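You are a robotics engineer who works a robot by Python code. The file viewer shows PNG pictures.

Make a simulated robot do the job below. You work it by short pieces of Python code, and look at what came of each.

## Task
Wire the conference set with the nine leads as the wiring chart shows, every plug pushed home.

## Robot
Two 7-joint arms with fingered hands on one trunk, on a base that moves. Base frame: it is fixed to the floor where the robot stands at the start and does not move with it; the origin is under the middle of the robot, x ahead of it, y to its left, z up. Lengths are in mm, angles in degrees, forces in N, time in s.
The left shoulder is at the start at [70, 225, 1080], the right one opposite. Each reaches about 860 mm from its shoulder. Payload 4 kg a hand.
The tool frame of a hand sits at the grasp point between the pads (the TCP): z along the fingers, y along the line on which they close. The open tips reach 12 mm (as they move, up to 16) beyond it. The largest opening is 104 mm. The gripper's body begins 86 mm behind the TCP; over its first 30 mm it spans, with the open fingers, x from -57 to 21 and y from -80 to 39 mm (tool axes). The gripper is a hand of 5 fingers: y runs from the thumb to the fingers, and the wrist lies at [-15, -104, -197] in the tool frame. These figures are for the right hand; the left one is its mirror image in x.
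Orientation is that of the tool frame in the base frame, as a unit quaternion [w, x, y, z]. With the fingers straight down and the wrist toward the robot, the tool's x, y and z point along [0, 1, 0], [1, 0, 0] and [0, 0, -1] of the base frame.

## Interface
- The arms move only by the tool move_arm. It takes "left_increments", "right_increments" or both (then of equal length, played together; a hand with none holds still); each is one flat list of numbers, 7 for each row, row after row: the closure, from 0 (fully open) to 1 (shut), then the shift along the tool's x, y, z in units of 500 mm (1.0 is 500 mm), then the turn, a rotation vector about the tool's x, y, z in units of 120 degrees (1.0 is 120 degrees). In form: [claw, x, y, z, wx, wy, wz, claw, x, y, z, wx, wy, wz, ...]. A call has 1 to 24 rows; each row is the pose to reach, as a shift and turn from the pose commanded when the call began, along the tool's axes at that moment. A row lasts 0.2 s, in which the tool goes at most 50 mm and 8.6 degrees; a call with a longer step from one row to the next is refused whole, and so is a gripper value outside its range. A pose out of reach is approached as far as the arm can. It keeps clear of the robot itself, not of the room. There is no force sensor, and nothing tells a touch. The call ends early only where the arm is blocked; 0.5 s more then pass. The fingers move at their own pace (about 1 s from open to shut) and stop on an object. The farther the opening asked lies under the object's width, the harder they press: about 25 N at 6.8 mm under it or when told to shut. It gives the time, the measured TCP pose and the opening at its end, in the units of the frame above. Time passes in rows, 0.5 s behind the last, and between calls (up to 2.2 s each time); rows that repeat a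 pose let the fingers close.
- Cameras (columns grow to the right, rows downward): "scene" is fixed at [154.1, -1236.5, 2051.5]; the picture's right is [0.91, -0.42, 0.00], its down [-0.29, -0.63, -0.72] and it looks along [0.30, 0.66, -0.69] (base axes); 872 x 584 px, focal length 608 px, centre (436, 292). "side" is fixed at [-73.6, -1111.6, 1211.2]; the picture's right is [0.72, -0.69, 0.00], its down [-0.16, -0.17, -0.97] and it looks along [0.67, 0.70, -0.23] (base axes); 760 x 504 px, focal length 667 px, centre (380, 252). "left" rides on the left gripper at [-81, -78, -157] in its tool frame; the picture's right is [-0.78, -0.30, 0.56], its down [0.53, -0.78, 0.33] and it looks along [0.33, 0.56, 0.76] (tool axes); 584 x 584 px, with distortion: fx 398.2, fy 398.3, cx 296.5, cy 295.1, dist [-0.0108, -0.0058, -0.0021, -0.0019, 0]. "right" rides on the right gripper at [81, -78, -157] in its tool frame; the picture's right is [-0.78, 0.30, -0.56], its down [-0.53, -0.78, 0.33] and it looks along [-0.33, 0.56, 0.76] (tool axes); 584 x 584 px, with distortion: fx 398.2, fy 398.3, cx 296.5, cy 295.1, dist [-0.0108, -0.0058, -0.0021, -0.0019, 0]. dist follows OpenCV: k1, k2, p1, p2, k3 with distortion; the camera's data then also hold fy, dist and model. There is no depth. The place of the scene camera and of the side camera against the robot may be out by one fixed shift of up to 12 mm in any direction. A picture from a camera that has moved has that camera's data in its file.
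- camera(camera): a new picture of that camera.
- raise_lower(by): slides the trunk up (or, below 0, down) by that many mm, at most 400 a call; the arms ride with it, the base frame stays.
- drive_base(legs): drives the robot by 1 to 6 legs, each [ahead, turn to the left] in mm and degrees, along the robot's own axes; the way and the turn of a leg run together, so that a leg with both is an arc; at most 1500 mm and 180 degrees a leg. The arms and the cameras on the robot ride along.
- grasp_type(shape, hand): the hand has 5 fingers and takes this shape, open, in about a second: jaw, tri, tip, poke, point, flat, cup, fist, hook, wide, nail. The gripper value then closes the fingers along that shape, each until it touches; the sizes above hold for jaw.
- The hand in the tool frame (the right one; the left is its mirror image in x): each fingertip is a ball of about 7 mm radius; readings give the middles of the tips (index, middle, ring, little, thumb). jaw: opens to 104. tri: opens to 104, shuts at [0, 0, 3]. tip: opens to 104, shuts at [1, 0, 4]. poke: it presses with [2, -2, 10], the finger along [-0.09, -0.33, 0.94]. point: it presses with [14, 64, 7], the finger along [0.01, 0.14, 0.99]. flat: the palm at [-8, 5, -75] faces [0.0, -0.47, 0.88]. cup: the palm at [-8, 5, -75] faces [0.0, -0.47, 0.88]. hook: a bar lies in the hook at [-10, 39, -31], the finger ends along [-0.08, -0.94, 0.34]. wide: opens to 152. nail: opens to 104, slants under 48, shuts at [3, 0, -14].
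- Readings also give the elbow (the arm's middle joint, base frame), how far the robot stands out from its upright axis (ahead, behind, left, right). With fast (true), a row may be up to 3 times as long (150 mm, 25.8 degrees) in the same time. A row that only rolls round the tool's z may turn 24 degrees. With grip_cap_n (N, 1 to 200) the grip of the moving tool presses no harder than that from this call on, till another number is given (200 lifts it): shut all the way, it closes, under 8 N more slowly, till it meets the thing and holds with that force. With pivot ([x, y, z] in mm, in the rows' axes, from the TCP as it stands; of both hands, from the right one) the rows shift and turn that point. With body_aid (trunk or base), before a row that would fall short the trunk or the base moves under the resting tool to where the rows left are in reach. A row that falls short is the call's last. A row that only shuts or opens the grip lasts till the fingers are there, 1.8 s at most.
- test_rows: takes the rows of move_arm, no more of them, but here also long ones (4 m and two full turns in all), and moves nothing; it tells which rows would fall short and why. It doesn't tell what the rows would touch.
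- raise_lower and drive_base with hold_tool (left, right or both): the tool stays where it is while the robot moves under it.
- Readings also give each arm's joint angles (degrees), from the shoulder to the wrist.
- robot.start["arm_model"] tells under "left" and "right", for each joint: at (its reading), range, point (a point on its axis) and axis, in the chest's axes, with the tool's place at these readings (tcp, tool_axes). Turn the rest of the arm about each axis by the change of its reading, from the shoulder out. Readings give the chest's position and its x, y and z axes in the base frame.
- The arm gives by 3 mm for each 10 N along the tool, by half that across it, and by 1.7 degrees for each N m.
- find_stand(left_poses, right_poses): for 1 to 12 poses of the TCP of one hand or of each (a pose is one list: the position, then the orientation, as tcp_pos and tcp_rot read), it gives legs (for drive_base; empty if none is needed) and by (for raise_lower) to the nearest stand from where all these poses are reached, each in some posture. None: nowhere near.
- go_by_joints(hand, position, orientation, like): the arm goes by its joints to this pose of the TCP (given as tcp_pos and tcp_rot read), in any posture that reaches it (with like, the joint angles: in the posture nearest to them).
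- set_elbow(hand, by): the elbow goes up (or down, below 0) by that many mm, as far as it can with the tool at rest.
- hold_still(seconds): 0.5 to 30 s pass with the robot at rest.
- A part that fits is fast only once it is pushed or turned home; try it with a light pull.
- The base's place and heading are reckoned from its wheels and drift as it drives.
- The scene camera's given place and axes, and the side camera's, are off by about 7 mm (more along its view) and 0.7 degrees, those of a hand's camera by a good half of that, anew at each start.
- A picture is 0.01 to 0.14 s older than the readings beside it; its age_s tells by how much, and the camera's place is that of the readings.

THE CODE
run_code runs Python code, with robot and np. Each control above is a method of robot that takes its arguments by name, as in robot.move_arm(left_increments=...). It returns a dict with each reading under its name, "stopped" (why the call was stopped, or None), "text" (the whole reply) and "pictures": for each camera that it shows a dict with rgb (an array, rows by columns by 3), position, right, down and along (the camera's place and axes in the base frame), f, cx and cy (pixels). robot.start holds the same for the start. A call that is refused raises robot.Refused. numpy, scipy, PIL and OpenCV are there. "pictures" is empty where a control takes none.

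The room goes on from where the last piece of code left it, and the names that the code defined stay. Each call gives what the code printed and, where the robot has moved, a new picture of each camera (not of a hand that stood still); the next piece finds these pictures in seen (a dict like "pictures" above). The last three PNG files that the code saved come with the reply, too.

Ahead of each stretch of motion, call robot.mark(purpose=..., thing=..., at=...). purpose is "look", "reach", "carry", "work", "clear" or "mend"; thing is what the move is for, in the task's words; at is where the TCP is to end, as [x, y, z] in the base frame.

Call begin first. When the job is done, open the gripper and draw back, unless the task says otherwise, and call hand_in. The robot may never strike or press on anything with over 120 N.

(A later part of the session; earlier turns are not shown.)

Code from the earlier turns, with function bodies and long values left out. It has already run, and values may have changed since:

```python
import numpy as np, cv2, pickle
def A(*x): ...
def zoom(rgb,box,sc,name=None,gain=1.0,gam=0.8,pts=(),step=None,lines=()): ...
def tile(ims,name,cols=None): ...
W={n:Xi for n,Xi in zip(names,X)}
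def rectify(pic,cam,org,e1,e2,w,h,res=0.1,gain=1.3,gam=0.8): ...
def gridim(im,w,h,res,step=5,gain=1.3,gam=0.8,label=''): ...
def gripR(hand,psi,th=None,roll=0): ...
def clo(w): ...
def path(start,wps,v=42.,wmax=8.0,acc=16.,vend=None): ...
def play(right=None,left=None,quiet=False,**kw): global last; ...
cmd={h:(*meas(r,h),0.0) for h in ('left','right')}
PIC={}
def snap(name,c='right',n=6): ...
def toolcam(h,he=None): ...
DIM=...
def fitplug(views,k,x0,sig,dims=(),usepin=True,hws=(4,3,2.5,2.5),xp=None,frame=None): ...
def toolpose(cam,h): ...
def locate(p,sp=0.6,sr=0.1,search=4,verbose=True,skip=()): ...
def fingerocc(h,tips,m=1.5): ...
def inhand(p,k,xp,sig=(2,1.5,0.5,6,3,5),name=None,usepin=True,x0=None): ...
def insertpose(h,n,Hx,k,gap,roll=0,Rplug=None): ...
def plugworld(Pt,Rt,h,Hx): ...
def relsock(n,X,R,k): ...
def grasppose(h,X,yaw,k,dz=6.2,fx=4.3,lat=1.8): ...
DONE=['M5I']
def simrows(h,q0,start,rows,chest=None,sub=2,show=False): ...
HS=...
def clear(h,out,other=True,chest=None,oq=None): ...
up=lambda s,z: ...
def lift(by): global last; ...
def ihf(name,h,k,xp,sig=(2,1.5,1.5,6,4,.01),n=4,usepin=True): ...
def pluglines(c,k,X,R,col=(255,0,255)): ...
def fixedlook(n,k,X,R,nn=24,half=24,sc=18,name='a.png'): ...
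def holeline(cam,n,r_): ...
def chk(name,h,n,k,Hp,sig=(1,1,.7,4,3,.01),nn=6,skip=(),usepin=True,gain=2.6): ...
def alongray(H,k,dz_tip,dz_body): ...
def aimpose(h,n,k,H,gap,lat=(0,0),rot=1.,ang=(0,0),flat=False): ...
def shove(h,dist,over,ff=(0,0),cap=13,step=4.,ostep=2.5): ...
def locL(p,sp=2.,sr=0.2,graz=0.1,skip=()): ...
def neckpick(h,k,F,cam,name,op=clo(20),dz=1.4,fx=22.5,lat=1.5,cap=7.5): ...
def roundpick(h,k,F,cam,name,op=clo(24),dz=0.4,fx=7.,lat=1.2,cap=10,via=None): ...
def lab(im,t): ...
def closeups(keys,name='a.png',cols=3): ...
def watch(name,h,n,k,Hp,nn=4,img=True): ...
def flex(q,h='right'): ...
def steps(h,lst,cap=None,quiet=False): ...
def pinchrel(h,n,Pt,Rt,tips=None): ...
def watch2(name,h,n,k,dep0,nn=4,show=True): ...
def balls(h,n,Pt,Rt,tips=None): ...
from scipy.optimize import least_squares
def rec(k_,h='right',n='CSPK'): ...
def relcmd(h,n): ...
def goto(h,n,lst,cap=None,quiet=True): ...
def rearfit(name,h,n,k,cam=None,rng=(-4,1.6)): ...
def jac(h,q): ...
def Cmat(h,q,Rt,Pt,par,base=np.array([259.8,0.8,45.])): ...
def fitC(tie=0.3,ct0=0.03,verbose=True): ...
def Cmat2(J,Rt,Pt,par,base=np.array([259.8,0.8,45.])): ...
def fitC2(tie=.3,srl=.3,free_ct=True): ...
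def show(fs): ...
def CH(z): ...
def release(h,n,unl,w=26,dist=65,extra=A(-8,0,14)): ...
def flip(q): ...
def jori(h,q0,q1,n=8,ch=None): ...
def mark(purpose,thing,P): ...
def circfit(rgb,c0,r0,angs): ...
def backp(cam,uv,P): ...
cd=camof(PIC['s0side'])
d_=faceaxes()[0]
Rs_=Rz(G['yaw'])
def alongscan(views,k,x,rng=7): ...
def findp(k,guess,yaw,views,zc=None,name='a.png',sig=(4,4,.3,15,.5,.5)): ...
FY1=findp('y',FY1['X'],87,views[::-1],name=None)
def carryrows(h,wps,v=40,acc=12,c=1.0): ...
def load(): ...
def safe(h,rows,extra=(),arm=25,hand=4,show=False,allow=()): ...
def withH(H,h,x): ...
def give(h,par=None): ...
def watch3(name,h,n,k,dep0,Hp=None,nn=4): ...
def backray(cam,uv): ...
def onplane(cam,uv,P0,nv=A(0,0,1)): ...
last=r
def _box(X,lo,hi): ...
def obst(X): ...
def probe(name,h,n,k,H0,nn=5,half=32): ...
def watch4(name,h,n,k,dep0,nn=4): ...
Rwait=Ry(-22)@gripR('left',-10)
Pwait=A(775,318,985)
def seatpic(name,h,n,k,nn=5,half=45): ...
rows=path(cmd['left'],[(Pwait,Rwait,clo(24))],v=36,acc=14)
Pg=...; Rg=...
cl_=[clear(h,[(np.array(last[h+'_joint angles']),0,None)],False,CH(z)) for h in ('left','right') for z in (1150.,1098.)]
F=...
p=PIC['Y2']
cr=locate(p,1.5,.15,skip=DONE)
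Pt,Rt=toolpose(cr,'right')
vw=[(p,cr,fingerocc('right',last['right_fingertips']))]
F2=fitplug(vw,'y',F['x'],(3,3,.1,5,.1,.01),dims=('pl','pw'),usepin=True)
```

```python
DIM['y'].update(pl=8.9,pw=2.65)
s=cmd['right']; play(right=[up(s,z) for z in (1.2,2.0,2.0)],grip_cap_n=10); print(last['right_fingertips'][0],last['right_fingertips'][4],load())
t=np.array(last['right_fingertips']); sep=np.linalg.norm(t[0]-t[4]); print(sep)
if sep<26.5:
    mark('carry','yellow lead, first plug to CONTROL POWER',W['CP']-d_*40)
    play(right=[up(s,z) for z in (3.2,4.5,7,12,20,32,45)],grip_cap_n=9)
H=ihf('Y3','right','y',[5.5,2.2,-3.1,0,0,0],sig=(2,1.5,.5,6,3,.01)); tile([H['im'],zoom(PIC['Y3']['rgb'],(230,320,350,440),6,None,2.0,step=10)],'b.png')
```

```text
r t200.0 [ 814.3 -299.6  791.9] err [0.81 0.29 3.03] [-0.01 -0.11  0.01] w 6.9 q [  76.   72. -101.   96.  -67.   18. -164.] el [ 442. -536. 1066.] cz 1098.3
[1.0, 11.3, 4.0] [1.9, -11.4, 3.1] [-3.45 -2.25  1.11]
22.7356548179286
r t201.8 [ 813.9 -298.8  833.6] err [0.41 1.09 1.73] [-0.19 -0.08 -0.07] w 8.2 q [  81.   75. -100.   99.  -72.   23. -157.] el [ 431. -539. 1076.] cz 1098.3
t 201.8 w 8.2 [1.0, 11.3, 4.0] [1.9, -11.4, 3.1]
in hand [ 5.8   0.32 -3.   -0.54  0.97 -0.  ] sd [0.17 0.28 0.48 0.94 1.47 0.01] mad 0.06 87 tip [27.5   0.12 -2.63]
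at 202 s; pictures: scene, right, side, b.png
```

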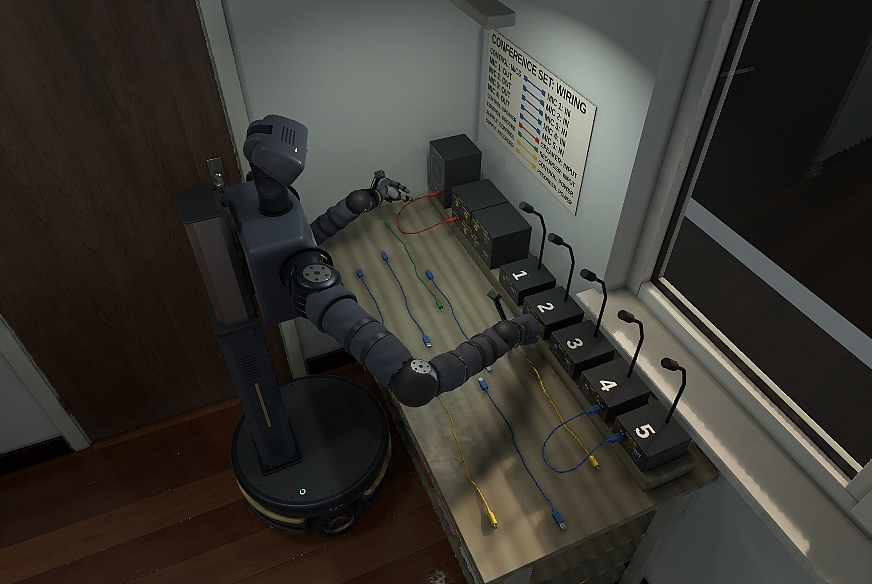

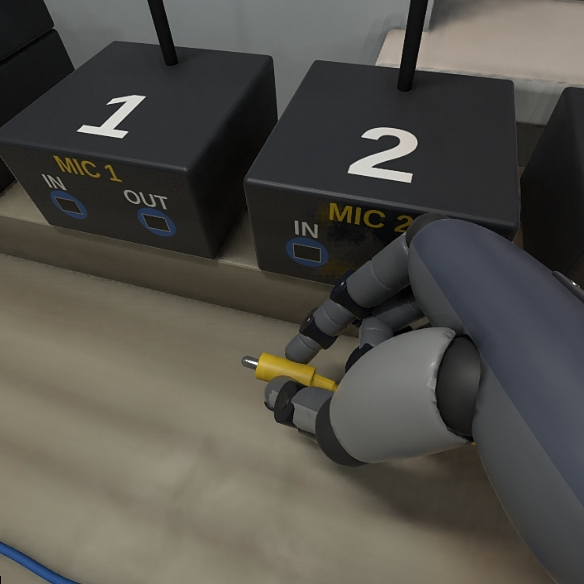

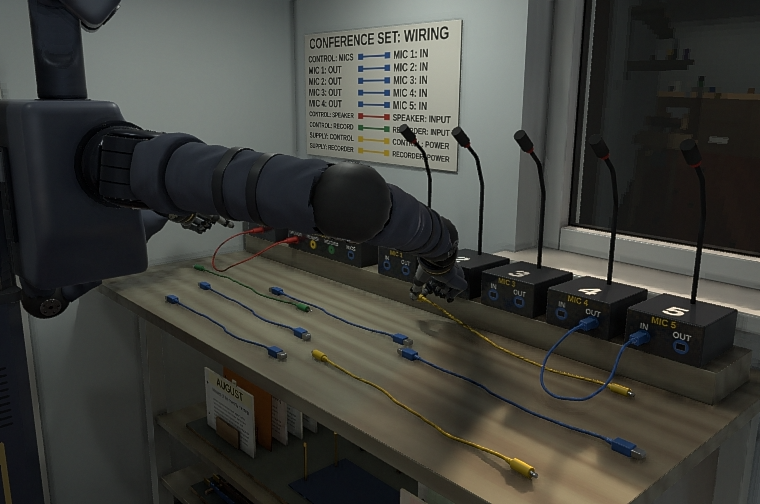

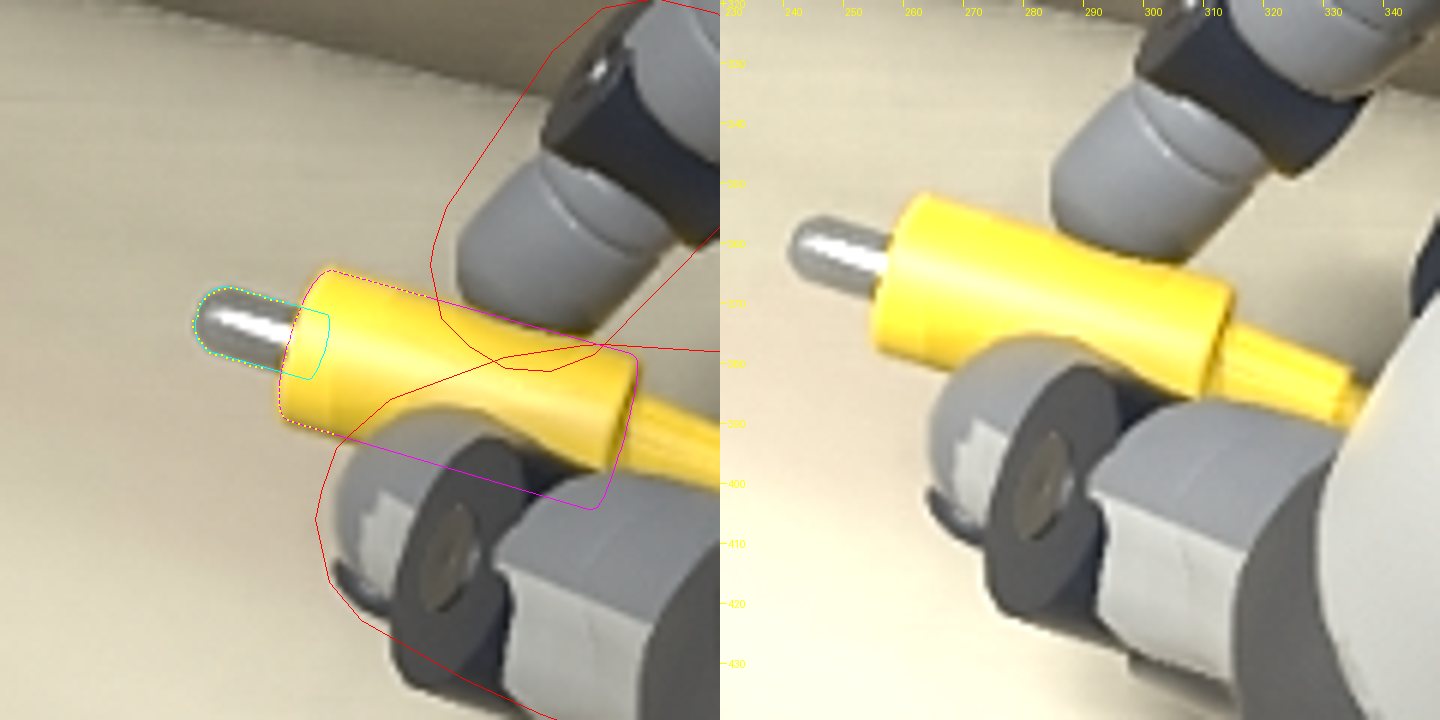

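```python
Hx=H['x'].copy(); RO=42
Pd,Rd=insertpose('right','CP',Hx,'y',16,RO); print(Pd)
wps=[((788,-215,872),gripR('right',78,roll=5)),((778,-70,885),gripR('right',48,roll=20)),((792,60,878),gripR('right',14,roll=36)),(Pd,Rd)]
rows=carryrows('right',wps,v=34,acc=10)
if safe('right',rows,[(Pd+d_*s,Rd,1) for s in (16,27)],show=True):
    play(right=rows,grip_cap_n=8.5)
    H=chk('Y4','right','CP','y',Hx,sig=(1.2,1,.5,4,2.5,.01)); print(load(),last['right_fingertips'][0],last['right_fingertips'][4])
    tile([H['im'],zoom(PIC['Y4']['rgb'],(180,315,340,420),6,None,2.6,step=10)],'b.png')
```

```text
[834.55 105.84 857.12]
   [ 812. -295.  835.] [  82.   75. -101.  101.  -75.   23. -154.] 0.0 [ 430. -538. 1080.]
   [ 807. -284.  842.] [  85.   75. -103.  104.  -83.   23. -143.] 0.0 [ 430. -538. 1084.]
   [ 800. -264.  854.] [  88.   75. -105.  109.  -96.   25. -126.] 0.0 [ 431. -538. 1089.]
   [ 792. -236.  866.] [  89.   74. -104.  115. -110.   30. -106.] 0.0 [ 437. -536. 1092.]
   [ 787. -204.  874.] [  89.   71. -102.  119. -122.   36.  -88.] 0.0 [ 454. -529. 1092.]
   [ 783. -172.  878.] [  88.   66. -100.  123. -129.   45.  -72.] 0.0 [ 480. -517. 1090.]
   [ 781. -140.  882.] [  88.   60.  -98.  125. -132.   55.  -58.] 0.0 [ 511. -499. 1088.]
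   [ 779. -110.  884.] [  87.   53.  -96.  125. -133.   64.  -46.] 0.0 [ 542. -476. 1087.]
   [778. -79. 885.] [  87.   46.  -95.  124. -132.   71.  -35.] 0.0 [ 572. -447. 1084.]
   [778. -48. 885.] [  86.   39.  -93.  122. -130.   77.  -25.] 0.0 [ 598. -415. 1079.]
   [780. -20. 884.] [  85.   32.  -92.  119. -130.   82.  -16.] 0.0 [ 617. -383. 1073.]
   [783.   6. 883.] [  84.   26.  -91.  116. -129.   86.   -7.] 0.0 [ 632. -352. 1066.]
   [786.  31. 881.] [  83.   21.  -89.  111. -129.   89.    1.] 0.0 [ 642. -321. 1058.]
   [791.  56. 878.] [  81.   15.  -88.  106. -129.   92.    8.] 0.0 [ 649. -289. 1050.]
   [803.  79. 873.] [  80.   10.  -87.  100. -129.   93.   14.] 0.0 [ 653. -258. 1042.]
   [820.  94. 864.] [  79.    6.  -87.   93. -130.   92.   17.] 0.0 [ 653. -237. 1035.]
   [830. 103. 859.] [  78.    4.  -87.   89. -131.   91.   18.] 0.0 [ 652. -224. 1031.]
   [835. 106. 857.] [  78.    3.  -87.   88. -131.   91.   19.] 0.0 [ 652. -220. 1029.]
   [851. 105. 857.] [  78.    2.  -87.   84. -131.   89.   16.] 0.0 [ 652. -217. 1031.]
   [862. 105. 857.] [  78.    2.  -86.   82. -131.   88.   15.] 0.0 [ 653. -215. 1033.]
18 rows; err 0.0 margin 18 end 25 step 20 q [  78.    3.  -87.   88. -131.   91.   19.] elbow [ 652. -220. 1029.] {('table', 'hand'): 42, ('mics', 'hand'): 14, ('plinth', 'hand'): 9, ('stack', 'hand'): 7} other None | every row is in reach 
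r t206.2 [835.4 105.4 858.4] err [ 0.85 -0.44  1.28] [ 0.13 -0.37  0.19] w 8.9 q [  79.    3.  -88.   88. -130.   90.   20.] el [ 652. -221. 1037.] cz 1097.2
located [-0.18  0.05  1.18  0.1  -0.07  0.02] {'SUPC': ([-0.07, 0.18], 53), 'CP': ([0.03, -0.12], 72), 'SUPR': ([0.01, -0.02], 72), 'CREC': ([0.04, -0.05], 72), 'RECP': ([-0.05, 0.08], 72), 'CMIC': ([0.01, 0.02], 66)}
in hand [ 5.13  1.1  -3.12  1.22  0.42 -0.  ] sd [0.16 0.27 0.47 0.87 1.35 0.01] mad 0.03 86 tip [26.82  1.56 -2.96]
w 8.9 true-cmd [0.27 0.77 1.89] tip rel CP (array([-16.45,   2.15,   2.77]), array([ 1.86,  1.07, 42.11]))
[-3.45 -0.53 -0.03] [1.0, 11.3, 4.0] [1.9, -11.4, 3.1]
at 206 s; pictures: scene, right, side, b.png
```

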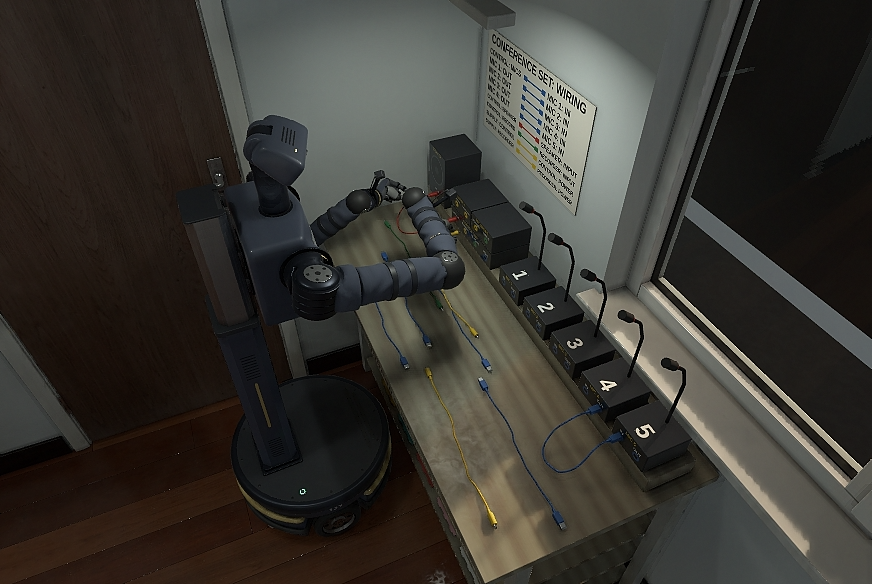

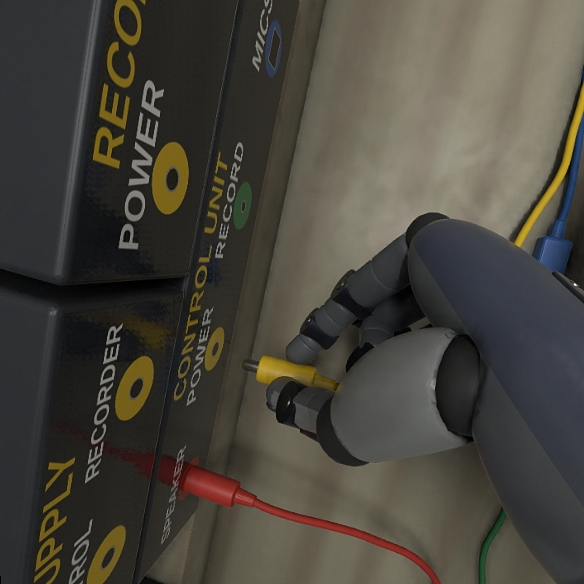

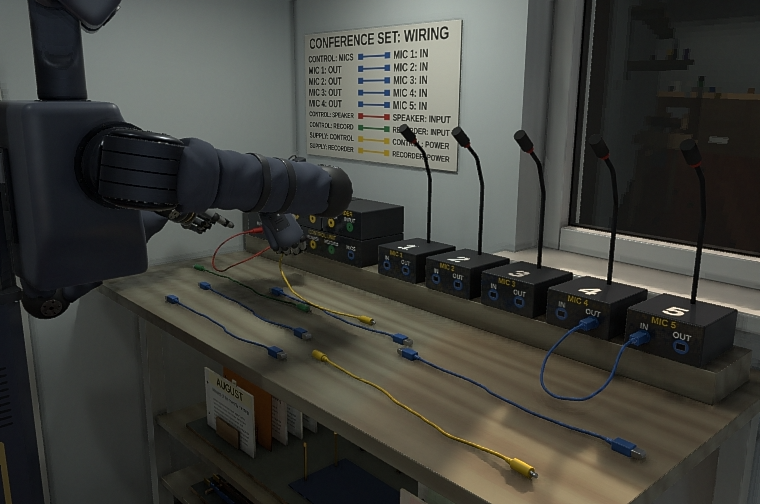

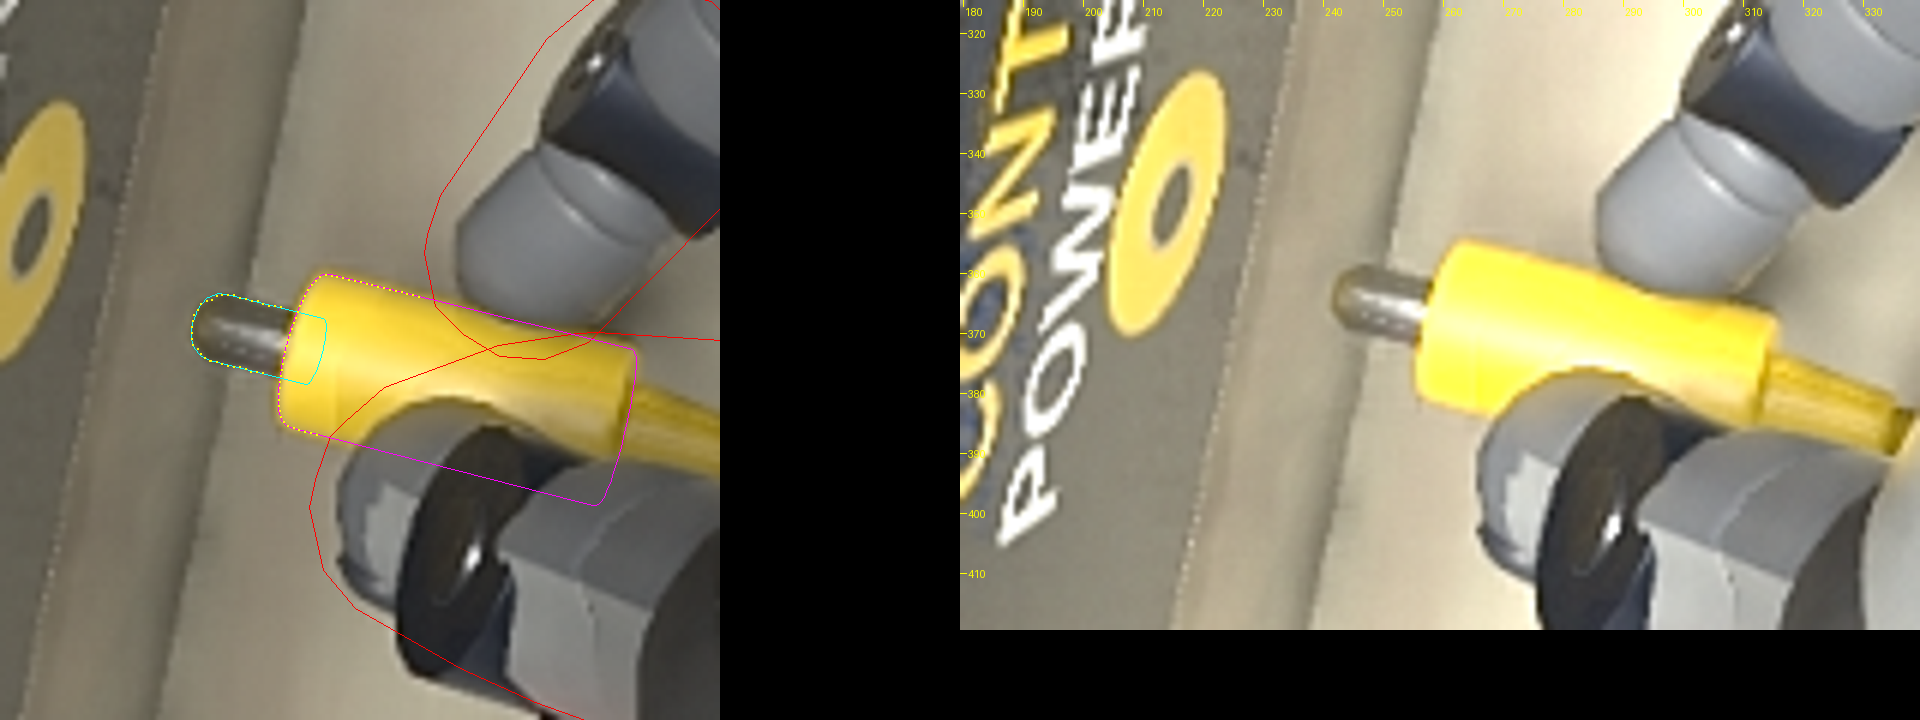

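```python
def tipspx(p):
    h=p['h']; tc=toolcam(h); t=np.array(p['r'][h+'_fingertips']); out=[]
    for i,r0,an in ((0,14.2,np.arange(140,235,6)),(4,18.3,np.arange(165,275,6))):
        c=tc.proj(t[i])+A(1.5 if h=='right' else -1.5,0); an=an if h=='right' else 180-an
        for it in range(2):
            _,pts=circfit(p['rgb'],c,r0,an); s=least_squares(lambda x:np.linalg.norm(pts-x,axis=1)-r0,c,loss='soft_l1',f_scale=.25); c=s.x
        out.append(c)
    return np.array(out)
for k_ in ('Y2','Y3','Y4','L11','L12','L14','L4','L8'): print(k_,tipspx(PIC[k_]).ravel())
for sig in [(1.2,.25,3,4,2.5,.01),(2,3,4,4,.01,.01)]:
    Hq=inhand(PIC['Y4'],'y',[5.5,0.32,-3.5,0,0.5,0],sig=sig); X,R=plugworld(H['Pt'],H['Rt'],'right',Hq['x']); print(relsock('CP',X,R,'y'))
Hq=inhand(PIC['Y3'],'y',[5.5,0.32,-3.5,0,0.5,0],sig=(2,3,4,4,.01,.01))
tile([zoom(PIC[k_]['rgb'],(235,325,335,415),8,None,g,step=10) for k_,g in (('Y3',1.7),('Y4',2.1))],'b.png')
```

```text
Y2 [302.02 345.72 280.49 401.94]
Y3 [298.79 351.7  282.6  393.74]
Y4 [299.46 352.17 284.13 394.28]
L11 [294.78 349.43 311.03 396.96]
L12 [296.12 351.06 310.52 392.87]
L14 [295.61 351.12 310.88 392.94]
L4 [296.12 351.43 309.05 393.87]
L8 [294.81 350.62 310.53 392.29]
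in hand [ 5.6   0.36 -4.7   1.51  0.62  0.  ] sd [0.19 0.24 0.62 0.85 1.39 0.01] mad 0.04 84 tip [27.29  0.94 -4.47]
(array([-15.99,   2.71,   1.23]), array([ 1.95,  1.41, 42.11]))
in hand [ 5.23  0.96 -3.49  1.19  0.5   0.  ] sd [0.54 0.85 1.78 0.81 0.01 0.01] mad 0.03 85 tip [26.93  1.41 -3.3 ]
(array([-16.35,   2.27,   2.41]), array([ 1.79,  1.11, 42.11]))
in hand [ 5.79  0.3  -2.94 -0.53  0.5  -0.  ] sd [0.51 0.8  1.67 0.81 0.01 0.01] mad 0.06 87 tip [27.48  0.1  -2.75]
at 206 s; pictures: b.png
```

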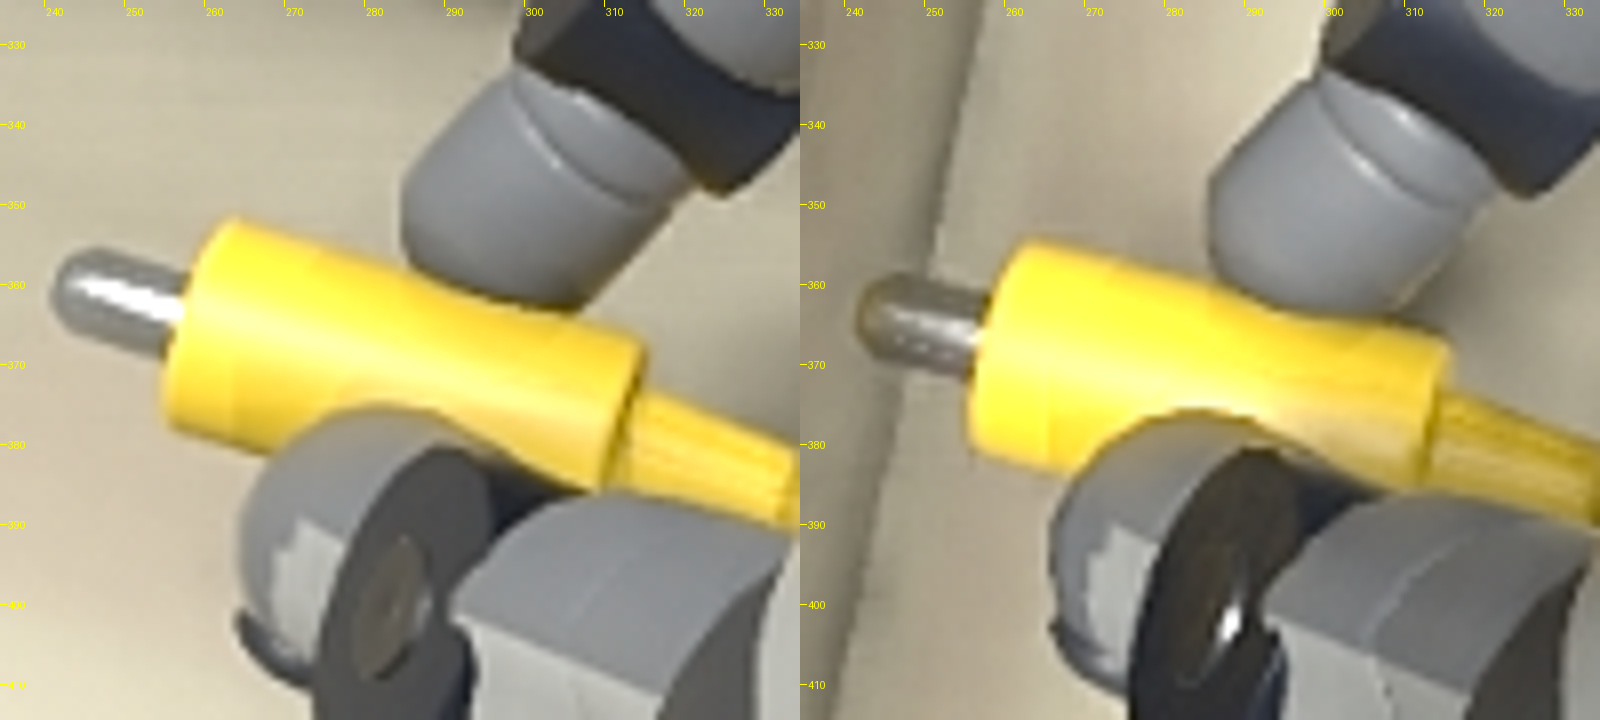

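```python
def chk2(name,h,n,k,Href,ref,Hp=None,sz=.7,sp=2.0,nn=6,newsnap=True,sy=.3):
    """in-hand fit; the sideways prior follows the fingertips' shift in the picture since picture `ref`"""
    p=snap(name,h,nn) if newsnap else PIC[name]; cam=locate(p,1.5,0.15,search=4,skip=list(DONE),verbose=False); Pt,Rt=toolpose(cam,h); sg=1 if h=='right' else -1
    dm=(tipspx(p)-tipspx(PIC[ref])).mean(0); dy=sg*(dm@A(-0.25*sg,0.97))/2.05
    xp=np.array(Href if Hp is None else Hp,float); xp[1]=Href[1]+dy; xp[2]=Href[2]
    Hn=inhand(p,k,xp,sig=(2,sy,sz,4,sp,.01 if k!='b' else 3)); X,R=plugworld(Pt,Rt,h,Hn['x']); rel=relsock(n,X,R,k)
    print('  dy %.2f'%dy,'true-cmd',Rs_.T@(Pt-cmd[h][0]),'load',load(),list(p['rings']),'\n  TIP',n,rel[0],'ang',rel[1])
    c=(cam.proj(W[n])+cam.proj(X))/2; hw=max(55,abs(cam.proj(W[n])[0]-c[0])+32); g=200/np.percentile(p['rgb'][330:430,200:400],98)
    tile([Hn['im'],zoom(p['rgb'],(c[0]-hw,c[1]-42,c[0]+hw,c[1]+42),min(8,500/hw),None,g,step=10,pts=[tuple(cam.proj(W[n]))])],'c%s.png'%name); Hn.update(Pt=Pt,Rt=Rt,rel=rel,Xw=X,Rw=R,cam=cam); return Hn
Href=np.array([5.8,0.32,-3.0,-0.5,0.3,0])
H=chk2('Y4','right','CP','y',Href,'Y3',newsnap=False)
tg=aimpose('right','CP','y',H,2.5,rot=0.8); rows=path(cmd['right'],[tg],v=9,acc=5)
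if safe('right',rows):
    mark('work','yellow plug into CONTROL POWER',W['CP']-d_*18)
    play(right=rows); H=chk2('Y5','right','CP','y',Href,'Y3')
```

```text
in hand [ 5.32  0.72 -3.7   1.65  0.22  0.  ] sd [0.16 0.23 0.5  0.84 1.27 0.01] mad 0.05 85 tip [27.01  1.34 -3.62]
  dy 0.10 true-cmd [0.25 0.78 1.89] load [-3.45 -0.53 -0.03] ['SUPC', 'CP', 'SUPR', 'CREC', 'RECP', 'CMIC'] 
  TIP CP [-16.27   2.44   2.13] ang [ 2.32  1.21 42.1 ]
3 rows; err 0.0 margin 25 end 25 step 2 q [  79.    2.  -88.   84. -129.   89.   19.] elbow [ 653. -215. 1037.] {('plinth', 'hand'): 22, ('stack', 'hand'): 19} other None | every row is in reach 
r t207.1 [848.3 103.5 856.7] err [ 0.11 -0.39  1.25] [ 0.06 -0.17  0.01] w 9.0 q [  80.    1.  -88.   83. -129.   89.   18.] el [ 655. -213. 1035.] cz 1097.2
in hand [ 5.32  0.56 -3.81  2.02  0.3   0.  ] sd [0.16 0.23 0.5  0.87 1.31 0.01] mad 0.06 84 tip [27.01  1.32 -3.69]
  dy -0.11 true-cmd [0.51 1.68 2.07] load [-2.87  0.05  0.54] ['CP', 'SUPR', 'CREC', 'RECP', 'CMIC'] 
  TIP CP [-2.25  0.92  0.04] ang [ 0.67  0.41 42.01]
at 207 s; pictures: scene, right, side, cY5.png
```

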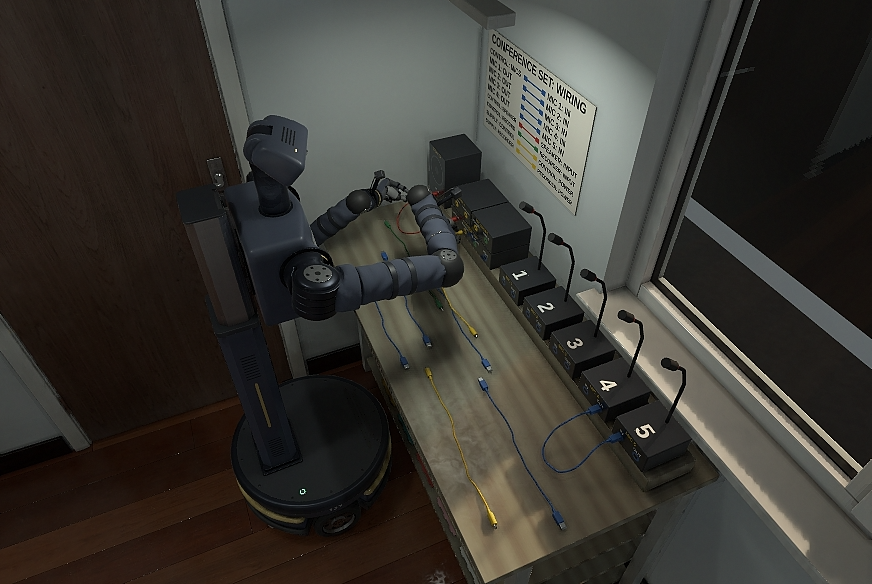

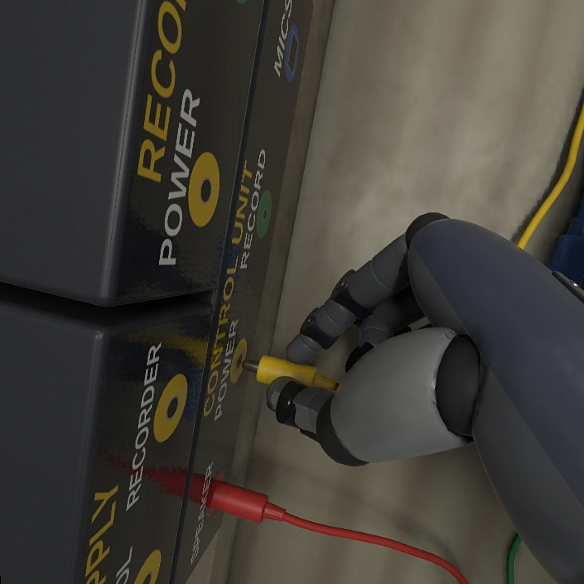

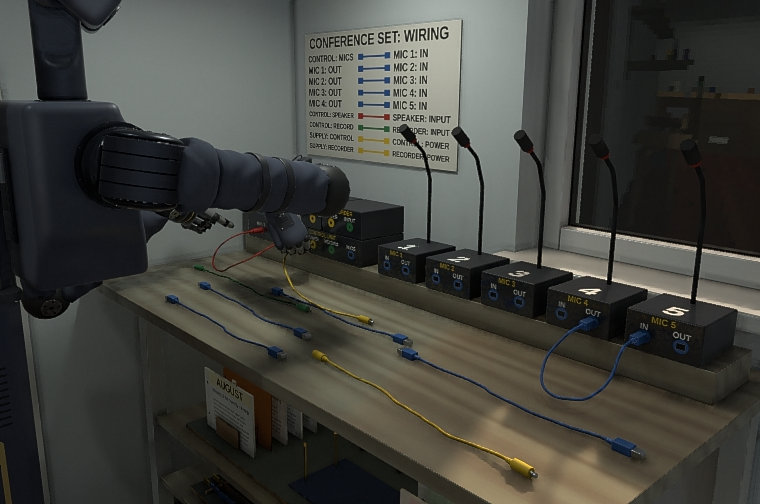

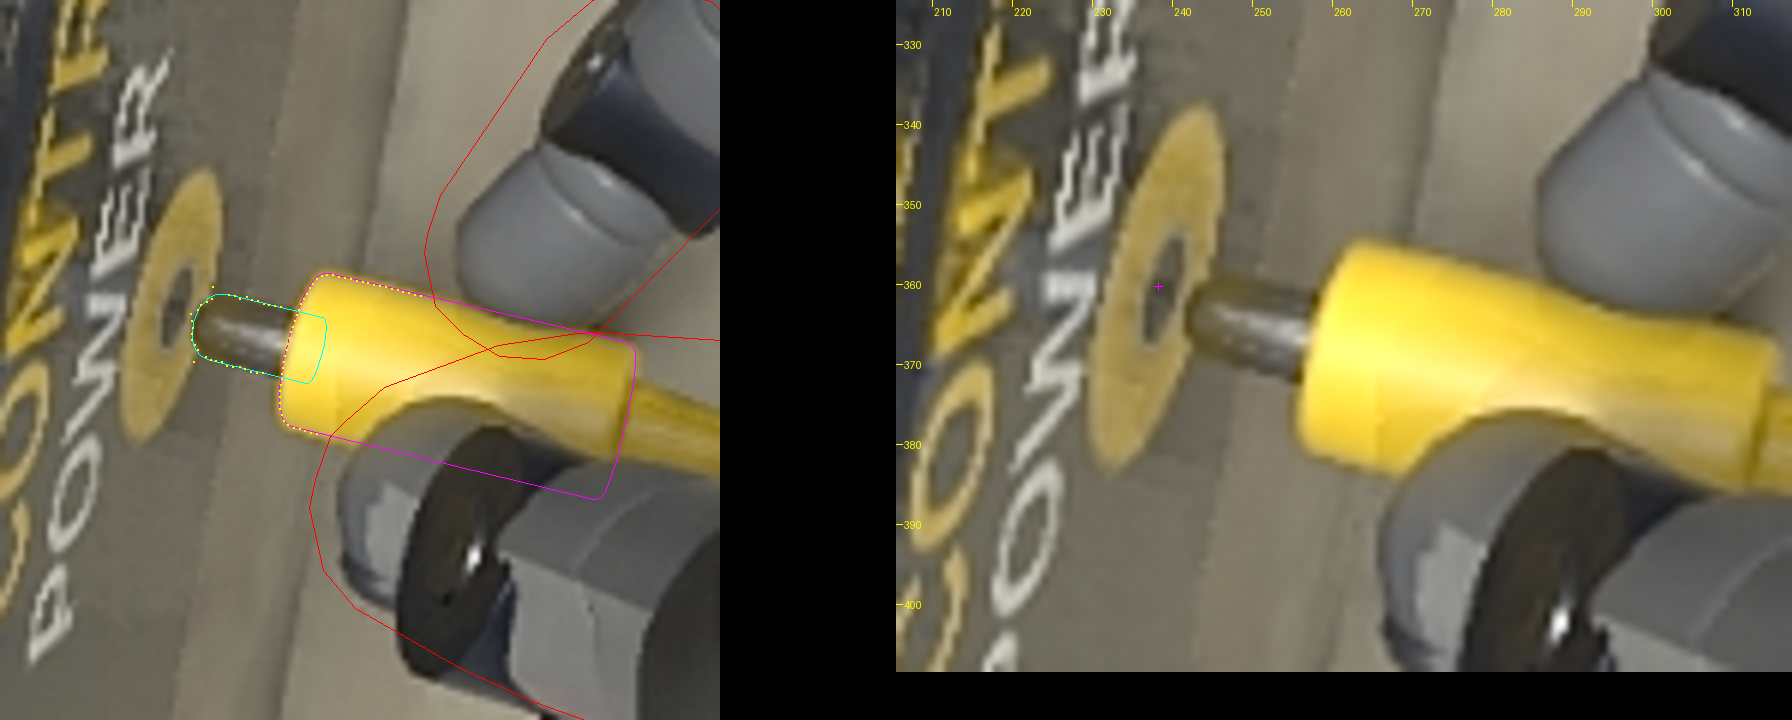

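```python
steps('right',[(1.0,-1.0,0),(2.8,-1.0,0),(4.5,-1.0,0)])
H2=probe('Y6','right','CP','y',H); print(give('right')[:2])
```

```text
r t208.3 [852.3 103.1 856.7] err [-0.36  0.34  1.25] [ 0.05 -0.34  0.06] w 0.1 q [  80.    2.  -88.   83. -129.   89.   18.] el [ 652. -214. 1036.] cz 1097.2
in hand [13.72  0.83 -3.8   1.57  0.3   0.  ] sd [0.12 0.38 0.1  2.45 0.1  0.01] mad 0.23 34 tip [35.41  1.42 -3.69]
  moved in hand [ 8.39  0.27  0.   -0.45  0.    0.  ] 
  tip [10.45 -0.63 -0.3 ] ang [0.38 0.14] true-cmd [0.31 1.12 1.82] load [-2.87 -0.53 -0.03] [2.0, 7.9, 3.4] [0.2, -6.8, 3.1] ['CP', 'SUPR', 'CREC', 'RECP', 'CMIC']
(array([-1.  ,  0.33, -0.05]), np.float64(0.28389348047607543))
at 208 s; pictures: scene, right, side, pY6.png
```

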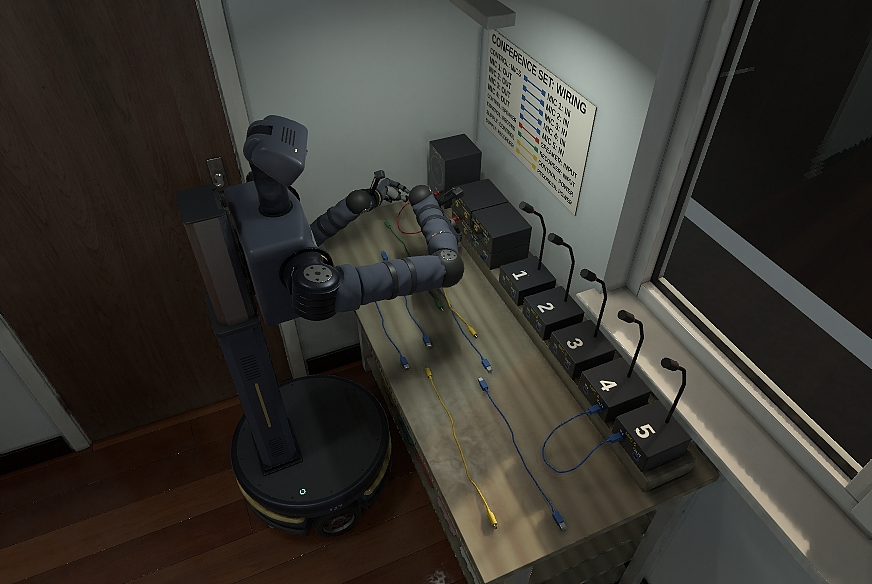

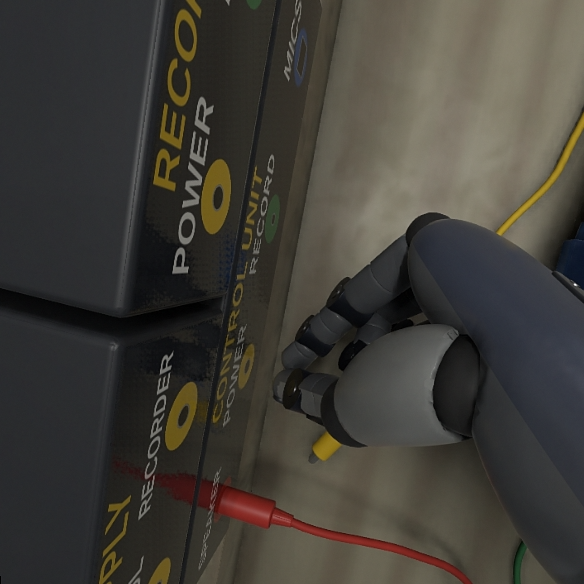

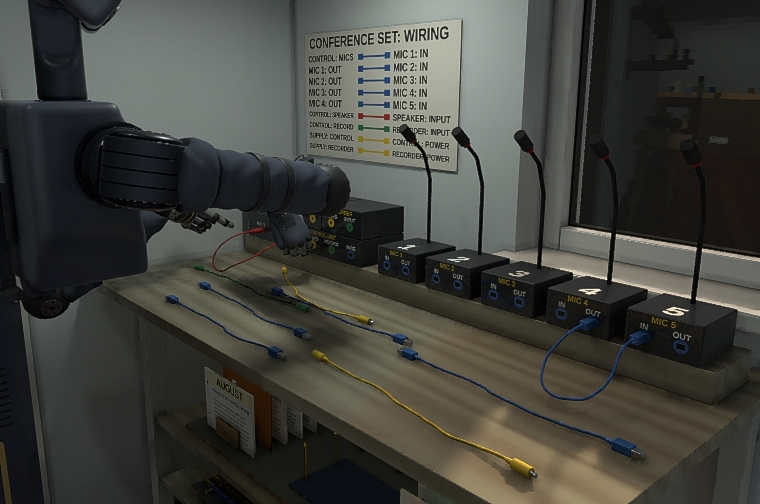

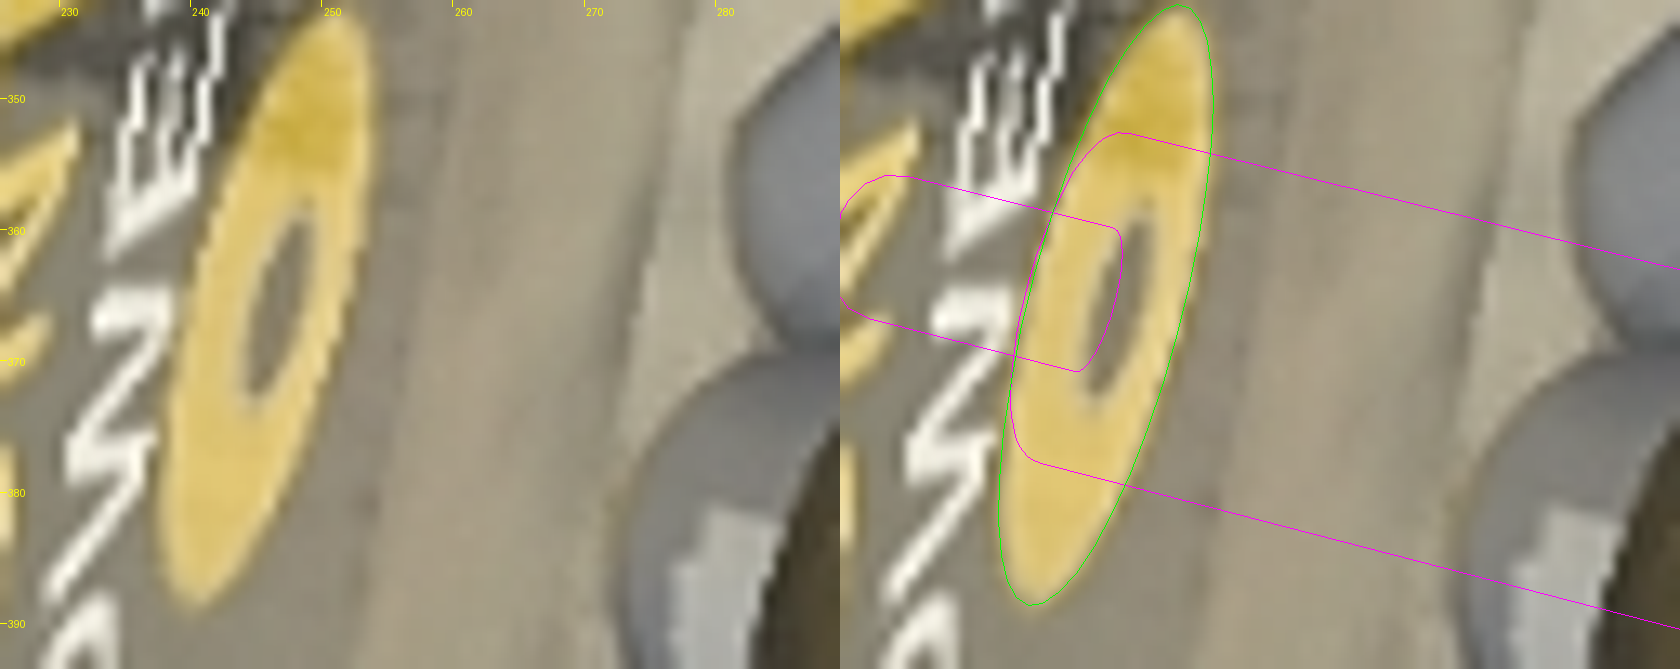

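```python
ims=[]
for k_ in ['nRa','nRa_s','nRa_d','tRa','gRa','gRa2']:
    if k_ in PIC:
        r=PIC[k_]['r']; print(k_,PIC[k_]['h'],r['clock'],r['right_shape'],r['right_gripper_width'],r['right_fingertips'],r['right_tcp_pos'],r['right_tcp_rot'])
tile([zoom(PIC['nRa']['rgb'],(150,180,584,584),2.2,None,2.0,step=20)]+[zoom(PIC['nRa_d']['rgb'],(150,170,330,310),5,None,2.0,step=20)],'a.png')
print([ (k_,PIC[k_]['r']['right_shape'],PIC[k_]['r']['clock']) for k_ in PIC if 'r' in PIC[k_] and PIC[k_]['r'].get('right_shape')!='tip'])
```

```text
nRa right 95.8 nail 25.3 [[2.0, 18.8, -14.3], [-7.1, -3.9, -47.7], [-25.5, -6.9, -55.1], [-35.9, -8.2, -61.4], [3.2, -20.1, -15.3]] [748.8, -140.6, 840.0] [-0.226, 0.679, 0.659, 0.233]
nRa_s scene 95.8 nail 25.3 [[2.0, 18.8, -14.3], [-7.1, -3.9, -47.7], [-25.5, -6.9, -55.1], [-35.9, -8.2, -61.4], [3.2, -20.1, -15.3]] [748.8, -140.6, 840.0] [-0.226, 0.679, 0.659, 0.233]
nRa_d side 95.8 nail 25.3 [[2.0, 18.8, -14.3], [-7.1, -3.9, -47.7], [-25.5, -6.9, -55.1], [-35.9, -8.2, -61.4], [3.2, -20.1, -15.3]] [748.8, -140.6, 840.0] [-0.226, 0.679, 0.659, 0.233]
tRa right 99.0 tip 23.5 [[-0.1, 18.9, 3.7], [-7.1, -3.9, -47.7], [-25.5, -6.9, -55.1], [-36.0, -8.0, -61.5], [1.1, -20.1, 3.1]] [763.7, -144.5, 792.5] [-0.235, 0.659, 0.676, 0.231]
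gRa right 83.5 tip 8.7 [[0.9, 9.7, 4.2], [-10.0, -4.4, -51.9], [-24.9, -7.2, -60.0], [-35.7, -7.9, -66.0], [-0.6, -10.4, 1.6]] [764.5, -144.2, 792.8] [-0.228, 0.677, 0.659, 0.236]
gRa2 right 99.7 tip 8.9 [[0.5, 9.4, 5.3], [-7.1, -3.9, -47.7], [-25.5, -6.9, -55.1], [-36.0, -8.0, -61.5], [1.3, -14.7, 3.1]] [763.8, -144.3, 792.5] [-0.235, 0.659, 0.676, 0.232]
[('nRa', 'nail', 95.8), ('nRa_s', 'nail', 95.8), ('nRa_d', 'nail', 95.8)]
at 208 s; pictures: a.png
```

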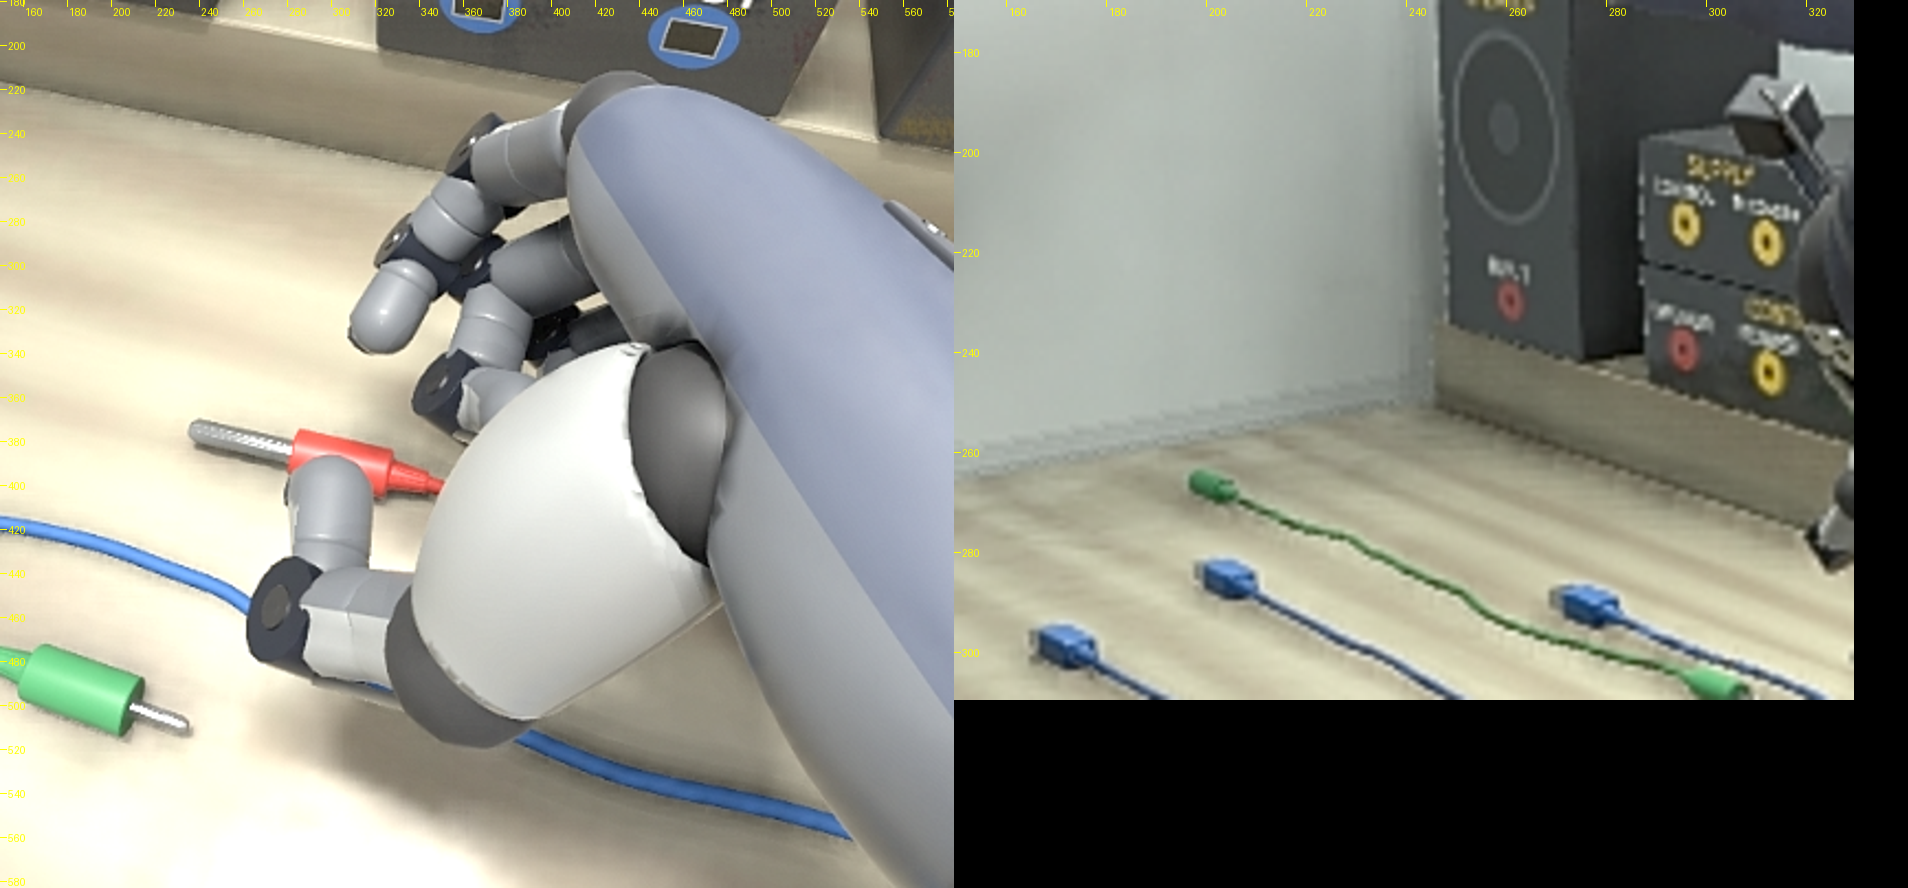

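```python
print(np.round(HS))
tR=toolcam('right')
for nm,uv,x in [('mid DIP',(347,357),-8),('mid DIP low',(338,365),-8),('mid PIP',(358,298),-8),('idx DIP',(333,292),3),('idx PIP',(362,250),4),('thumb IP',(278,457),3),('thumb tip',(300,403),3.2),('idx tip',(323,325),2),('thumb nail',(279,403),3.2),('idx nail',(308,331),2)]:
    print(nm,onplane(tR,uv,A(x,0,-20),A(1,0,0)))
p=PIC['Y6']; cr=locate(p,1.5,.15,skip=DONE); pc=snap('f3c','scene',12); ps=snap('f3s','side',12)
im=gridim(rectify(p,cr,A(810,120,788.3),A(1,0,0),A(0,1,0),140,120,.18),140,120,.18,10,1.8)
im2=gridim(rectify(ps,cd,A(770,-60,786),A(0,-1,0),A(1,0,0),520,220,.5),520,220,.5,20,1.8)
tile([im,im2],'a.png'); zoom(PIC['nRa']['rgb'],(250,270,400,440),7,'b.png',1.8,step=10)
```

```text
[[   0.   22.    3.    7.]
 [   0.  -23.    3.    8.]
 [   3.   28.  -15.    8.]
 [   5.   32.  -38.    9.]
 [   8.   30.  -68.   11.]
 [ -12.   30.  -30.    9.]
 [ -10.    8.  -28.    8.]
 [ -30.   28.  -35.    9.]
 [ -28.    2.  -33.    8.]
 [ -46.   22.  -45.    8.]
 [ -42.    2.  -42.    8.]
 [ -48.   25.  -72.   11.]
 [   0.  -30.  -22.   10.]
 [   2.  -38.  -55.   14.]
 [   3.  -40.  -85.   20.]
 [ -15.    0.  -95.   28.]
 [ -40.   -5.  -95.   20.]
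 [ -15.  -40. -125.   38.]
 [ -15.  -72. -155.   44.]
 [ -15. -104. -197.   50.]
 [  81.  -78. -157.   24.]
 [  45.  -78. -165.   14.]]
mid DIP [ -8.     6.48 -23.86]
mid DIP low [ -8.     3.7  -18.85]
mid PIP [ -8.    40.39 -20.26]
idx DIP [  3.    38.94 -14.64]
idx PIP [  4.    57.02 -30.78]
thumb IP [  3.   -40.52 -12.95]
thumb tip [  3.2  -19.22 -16.8 ]
idx tip [  2.    20.58 -13.31]
thumb nail [  3.2  -16.84   0.55]
idx nail [ 2.   21.14 -1.14]
located [ 1.15  0.88  0.95 -0.03  0.02 -0.04] {'CP': ([0.02, 0.04], 72), 'SUPR': ([-0.01, -0.03], 72), 'CREC': ([0.0, -0.0], 72), 'RECP': ([0.03, 0.01], 72), 'CMIC': ([-0.17, -0.07], 58)}
at 208 s; pictures: b.png
```

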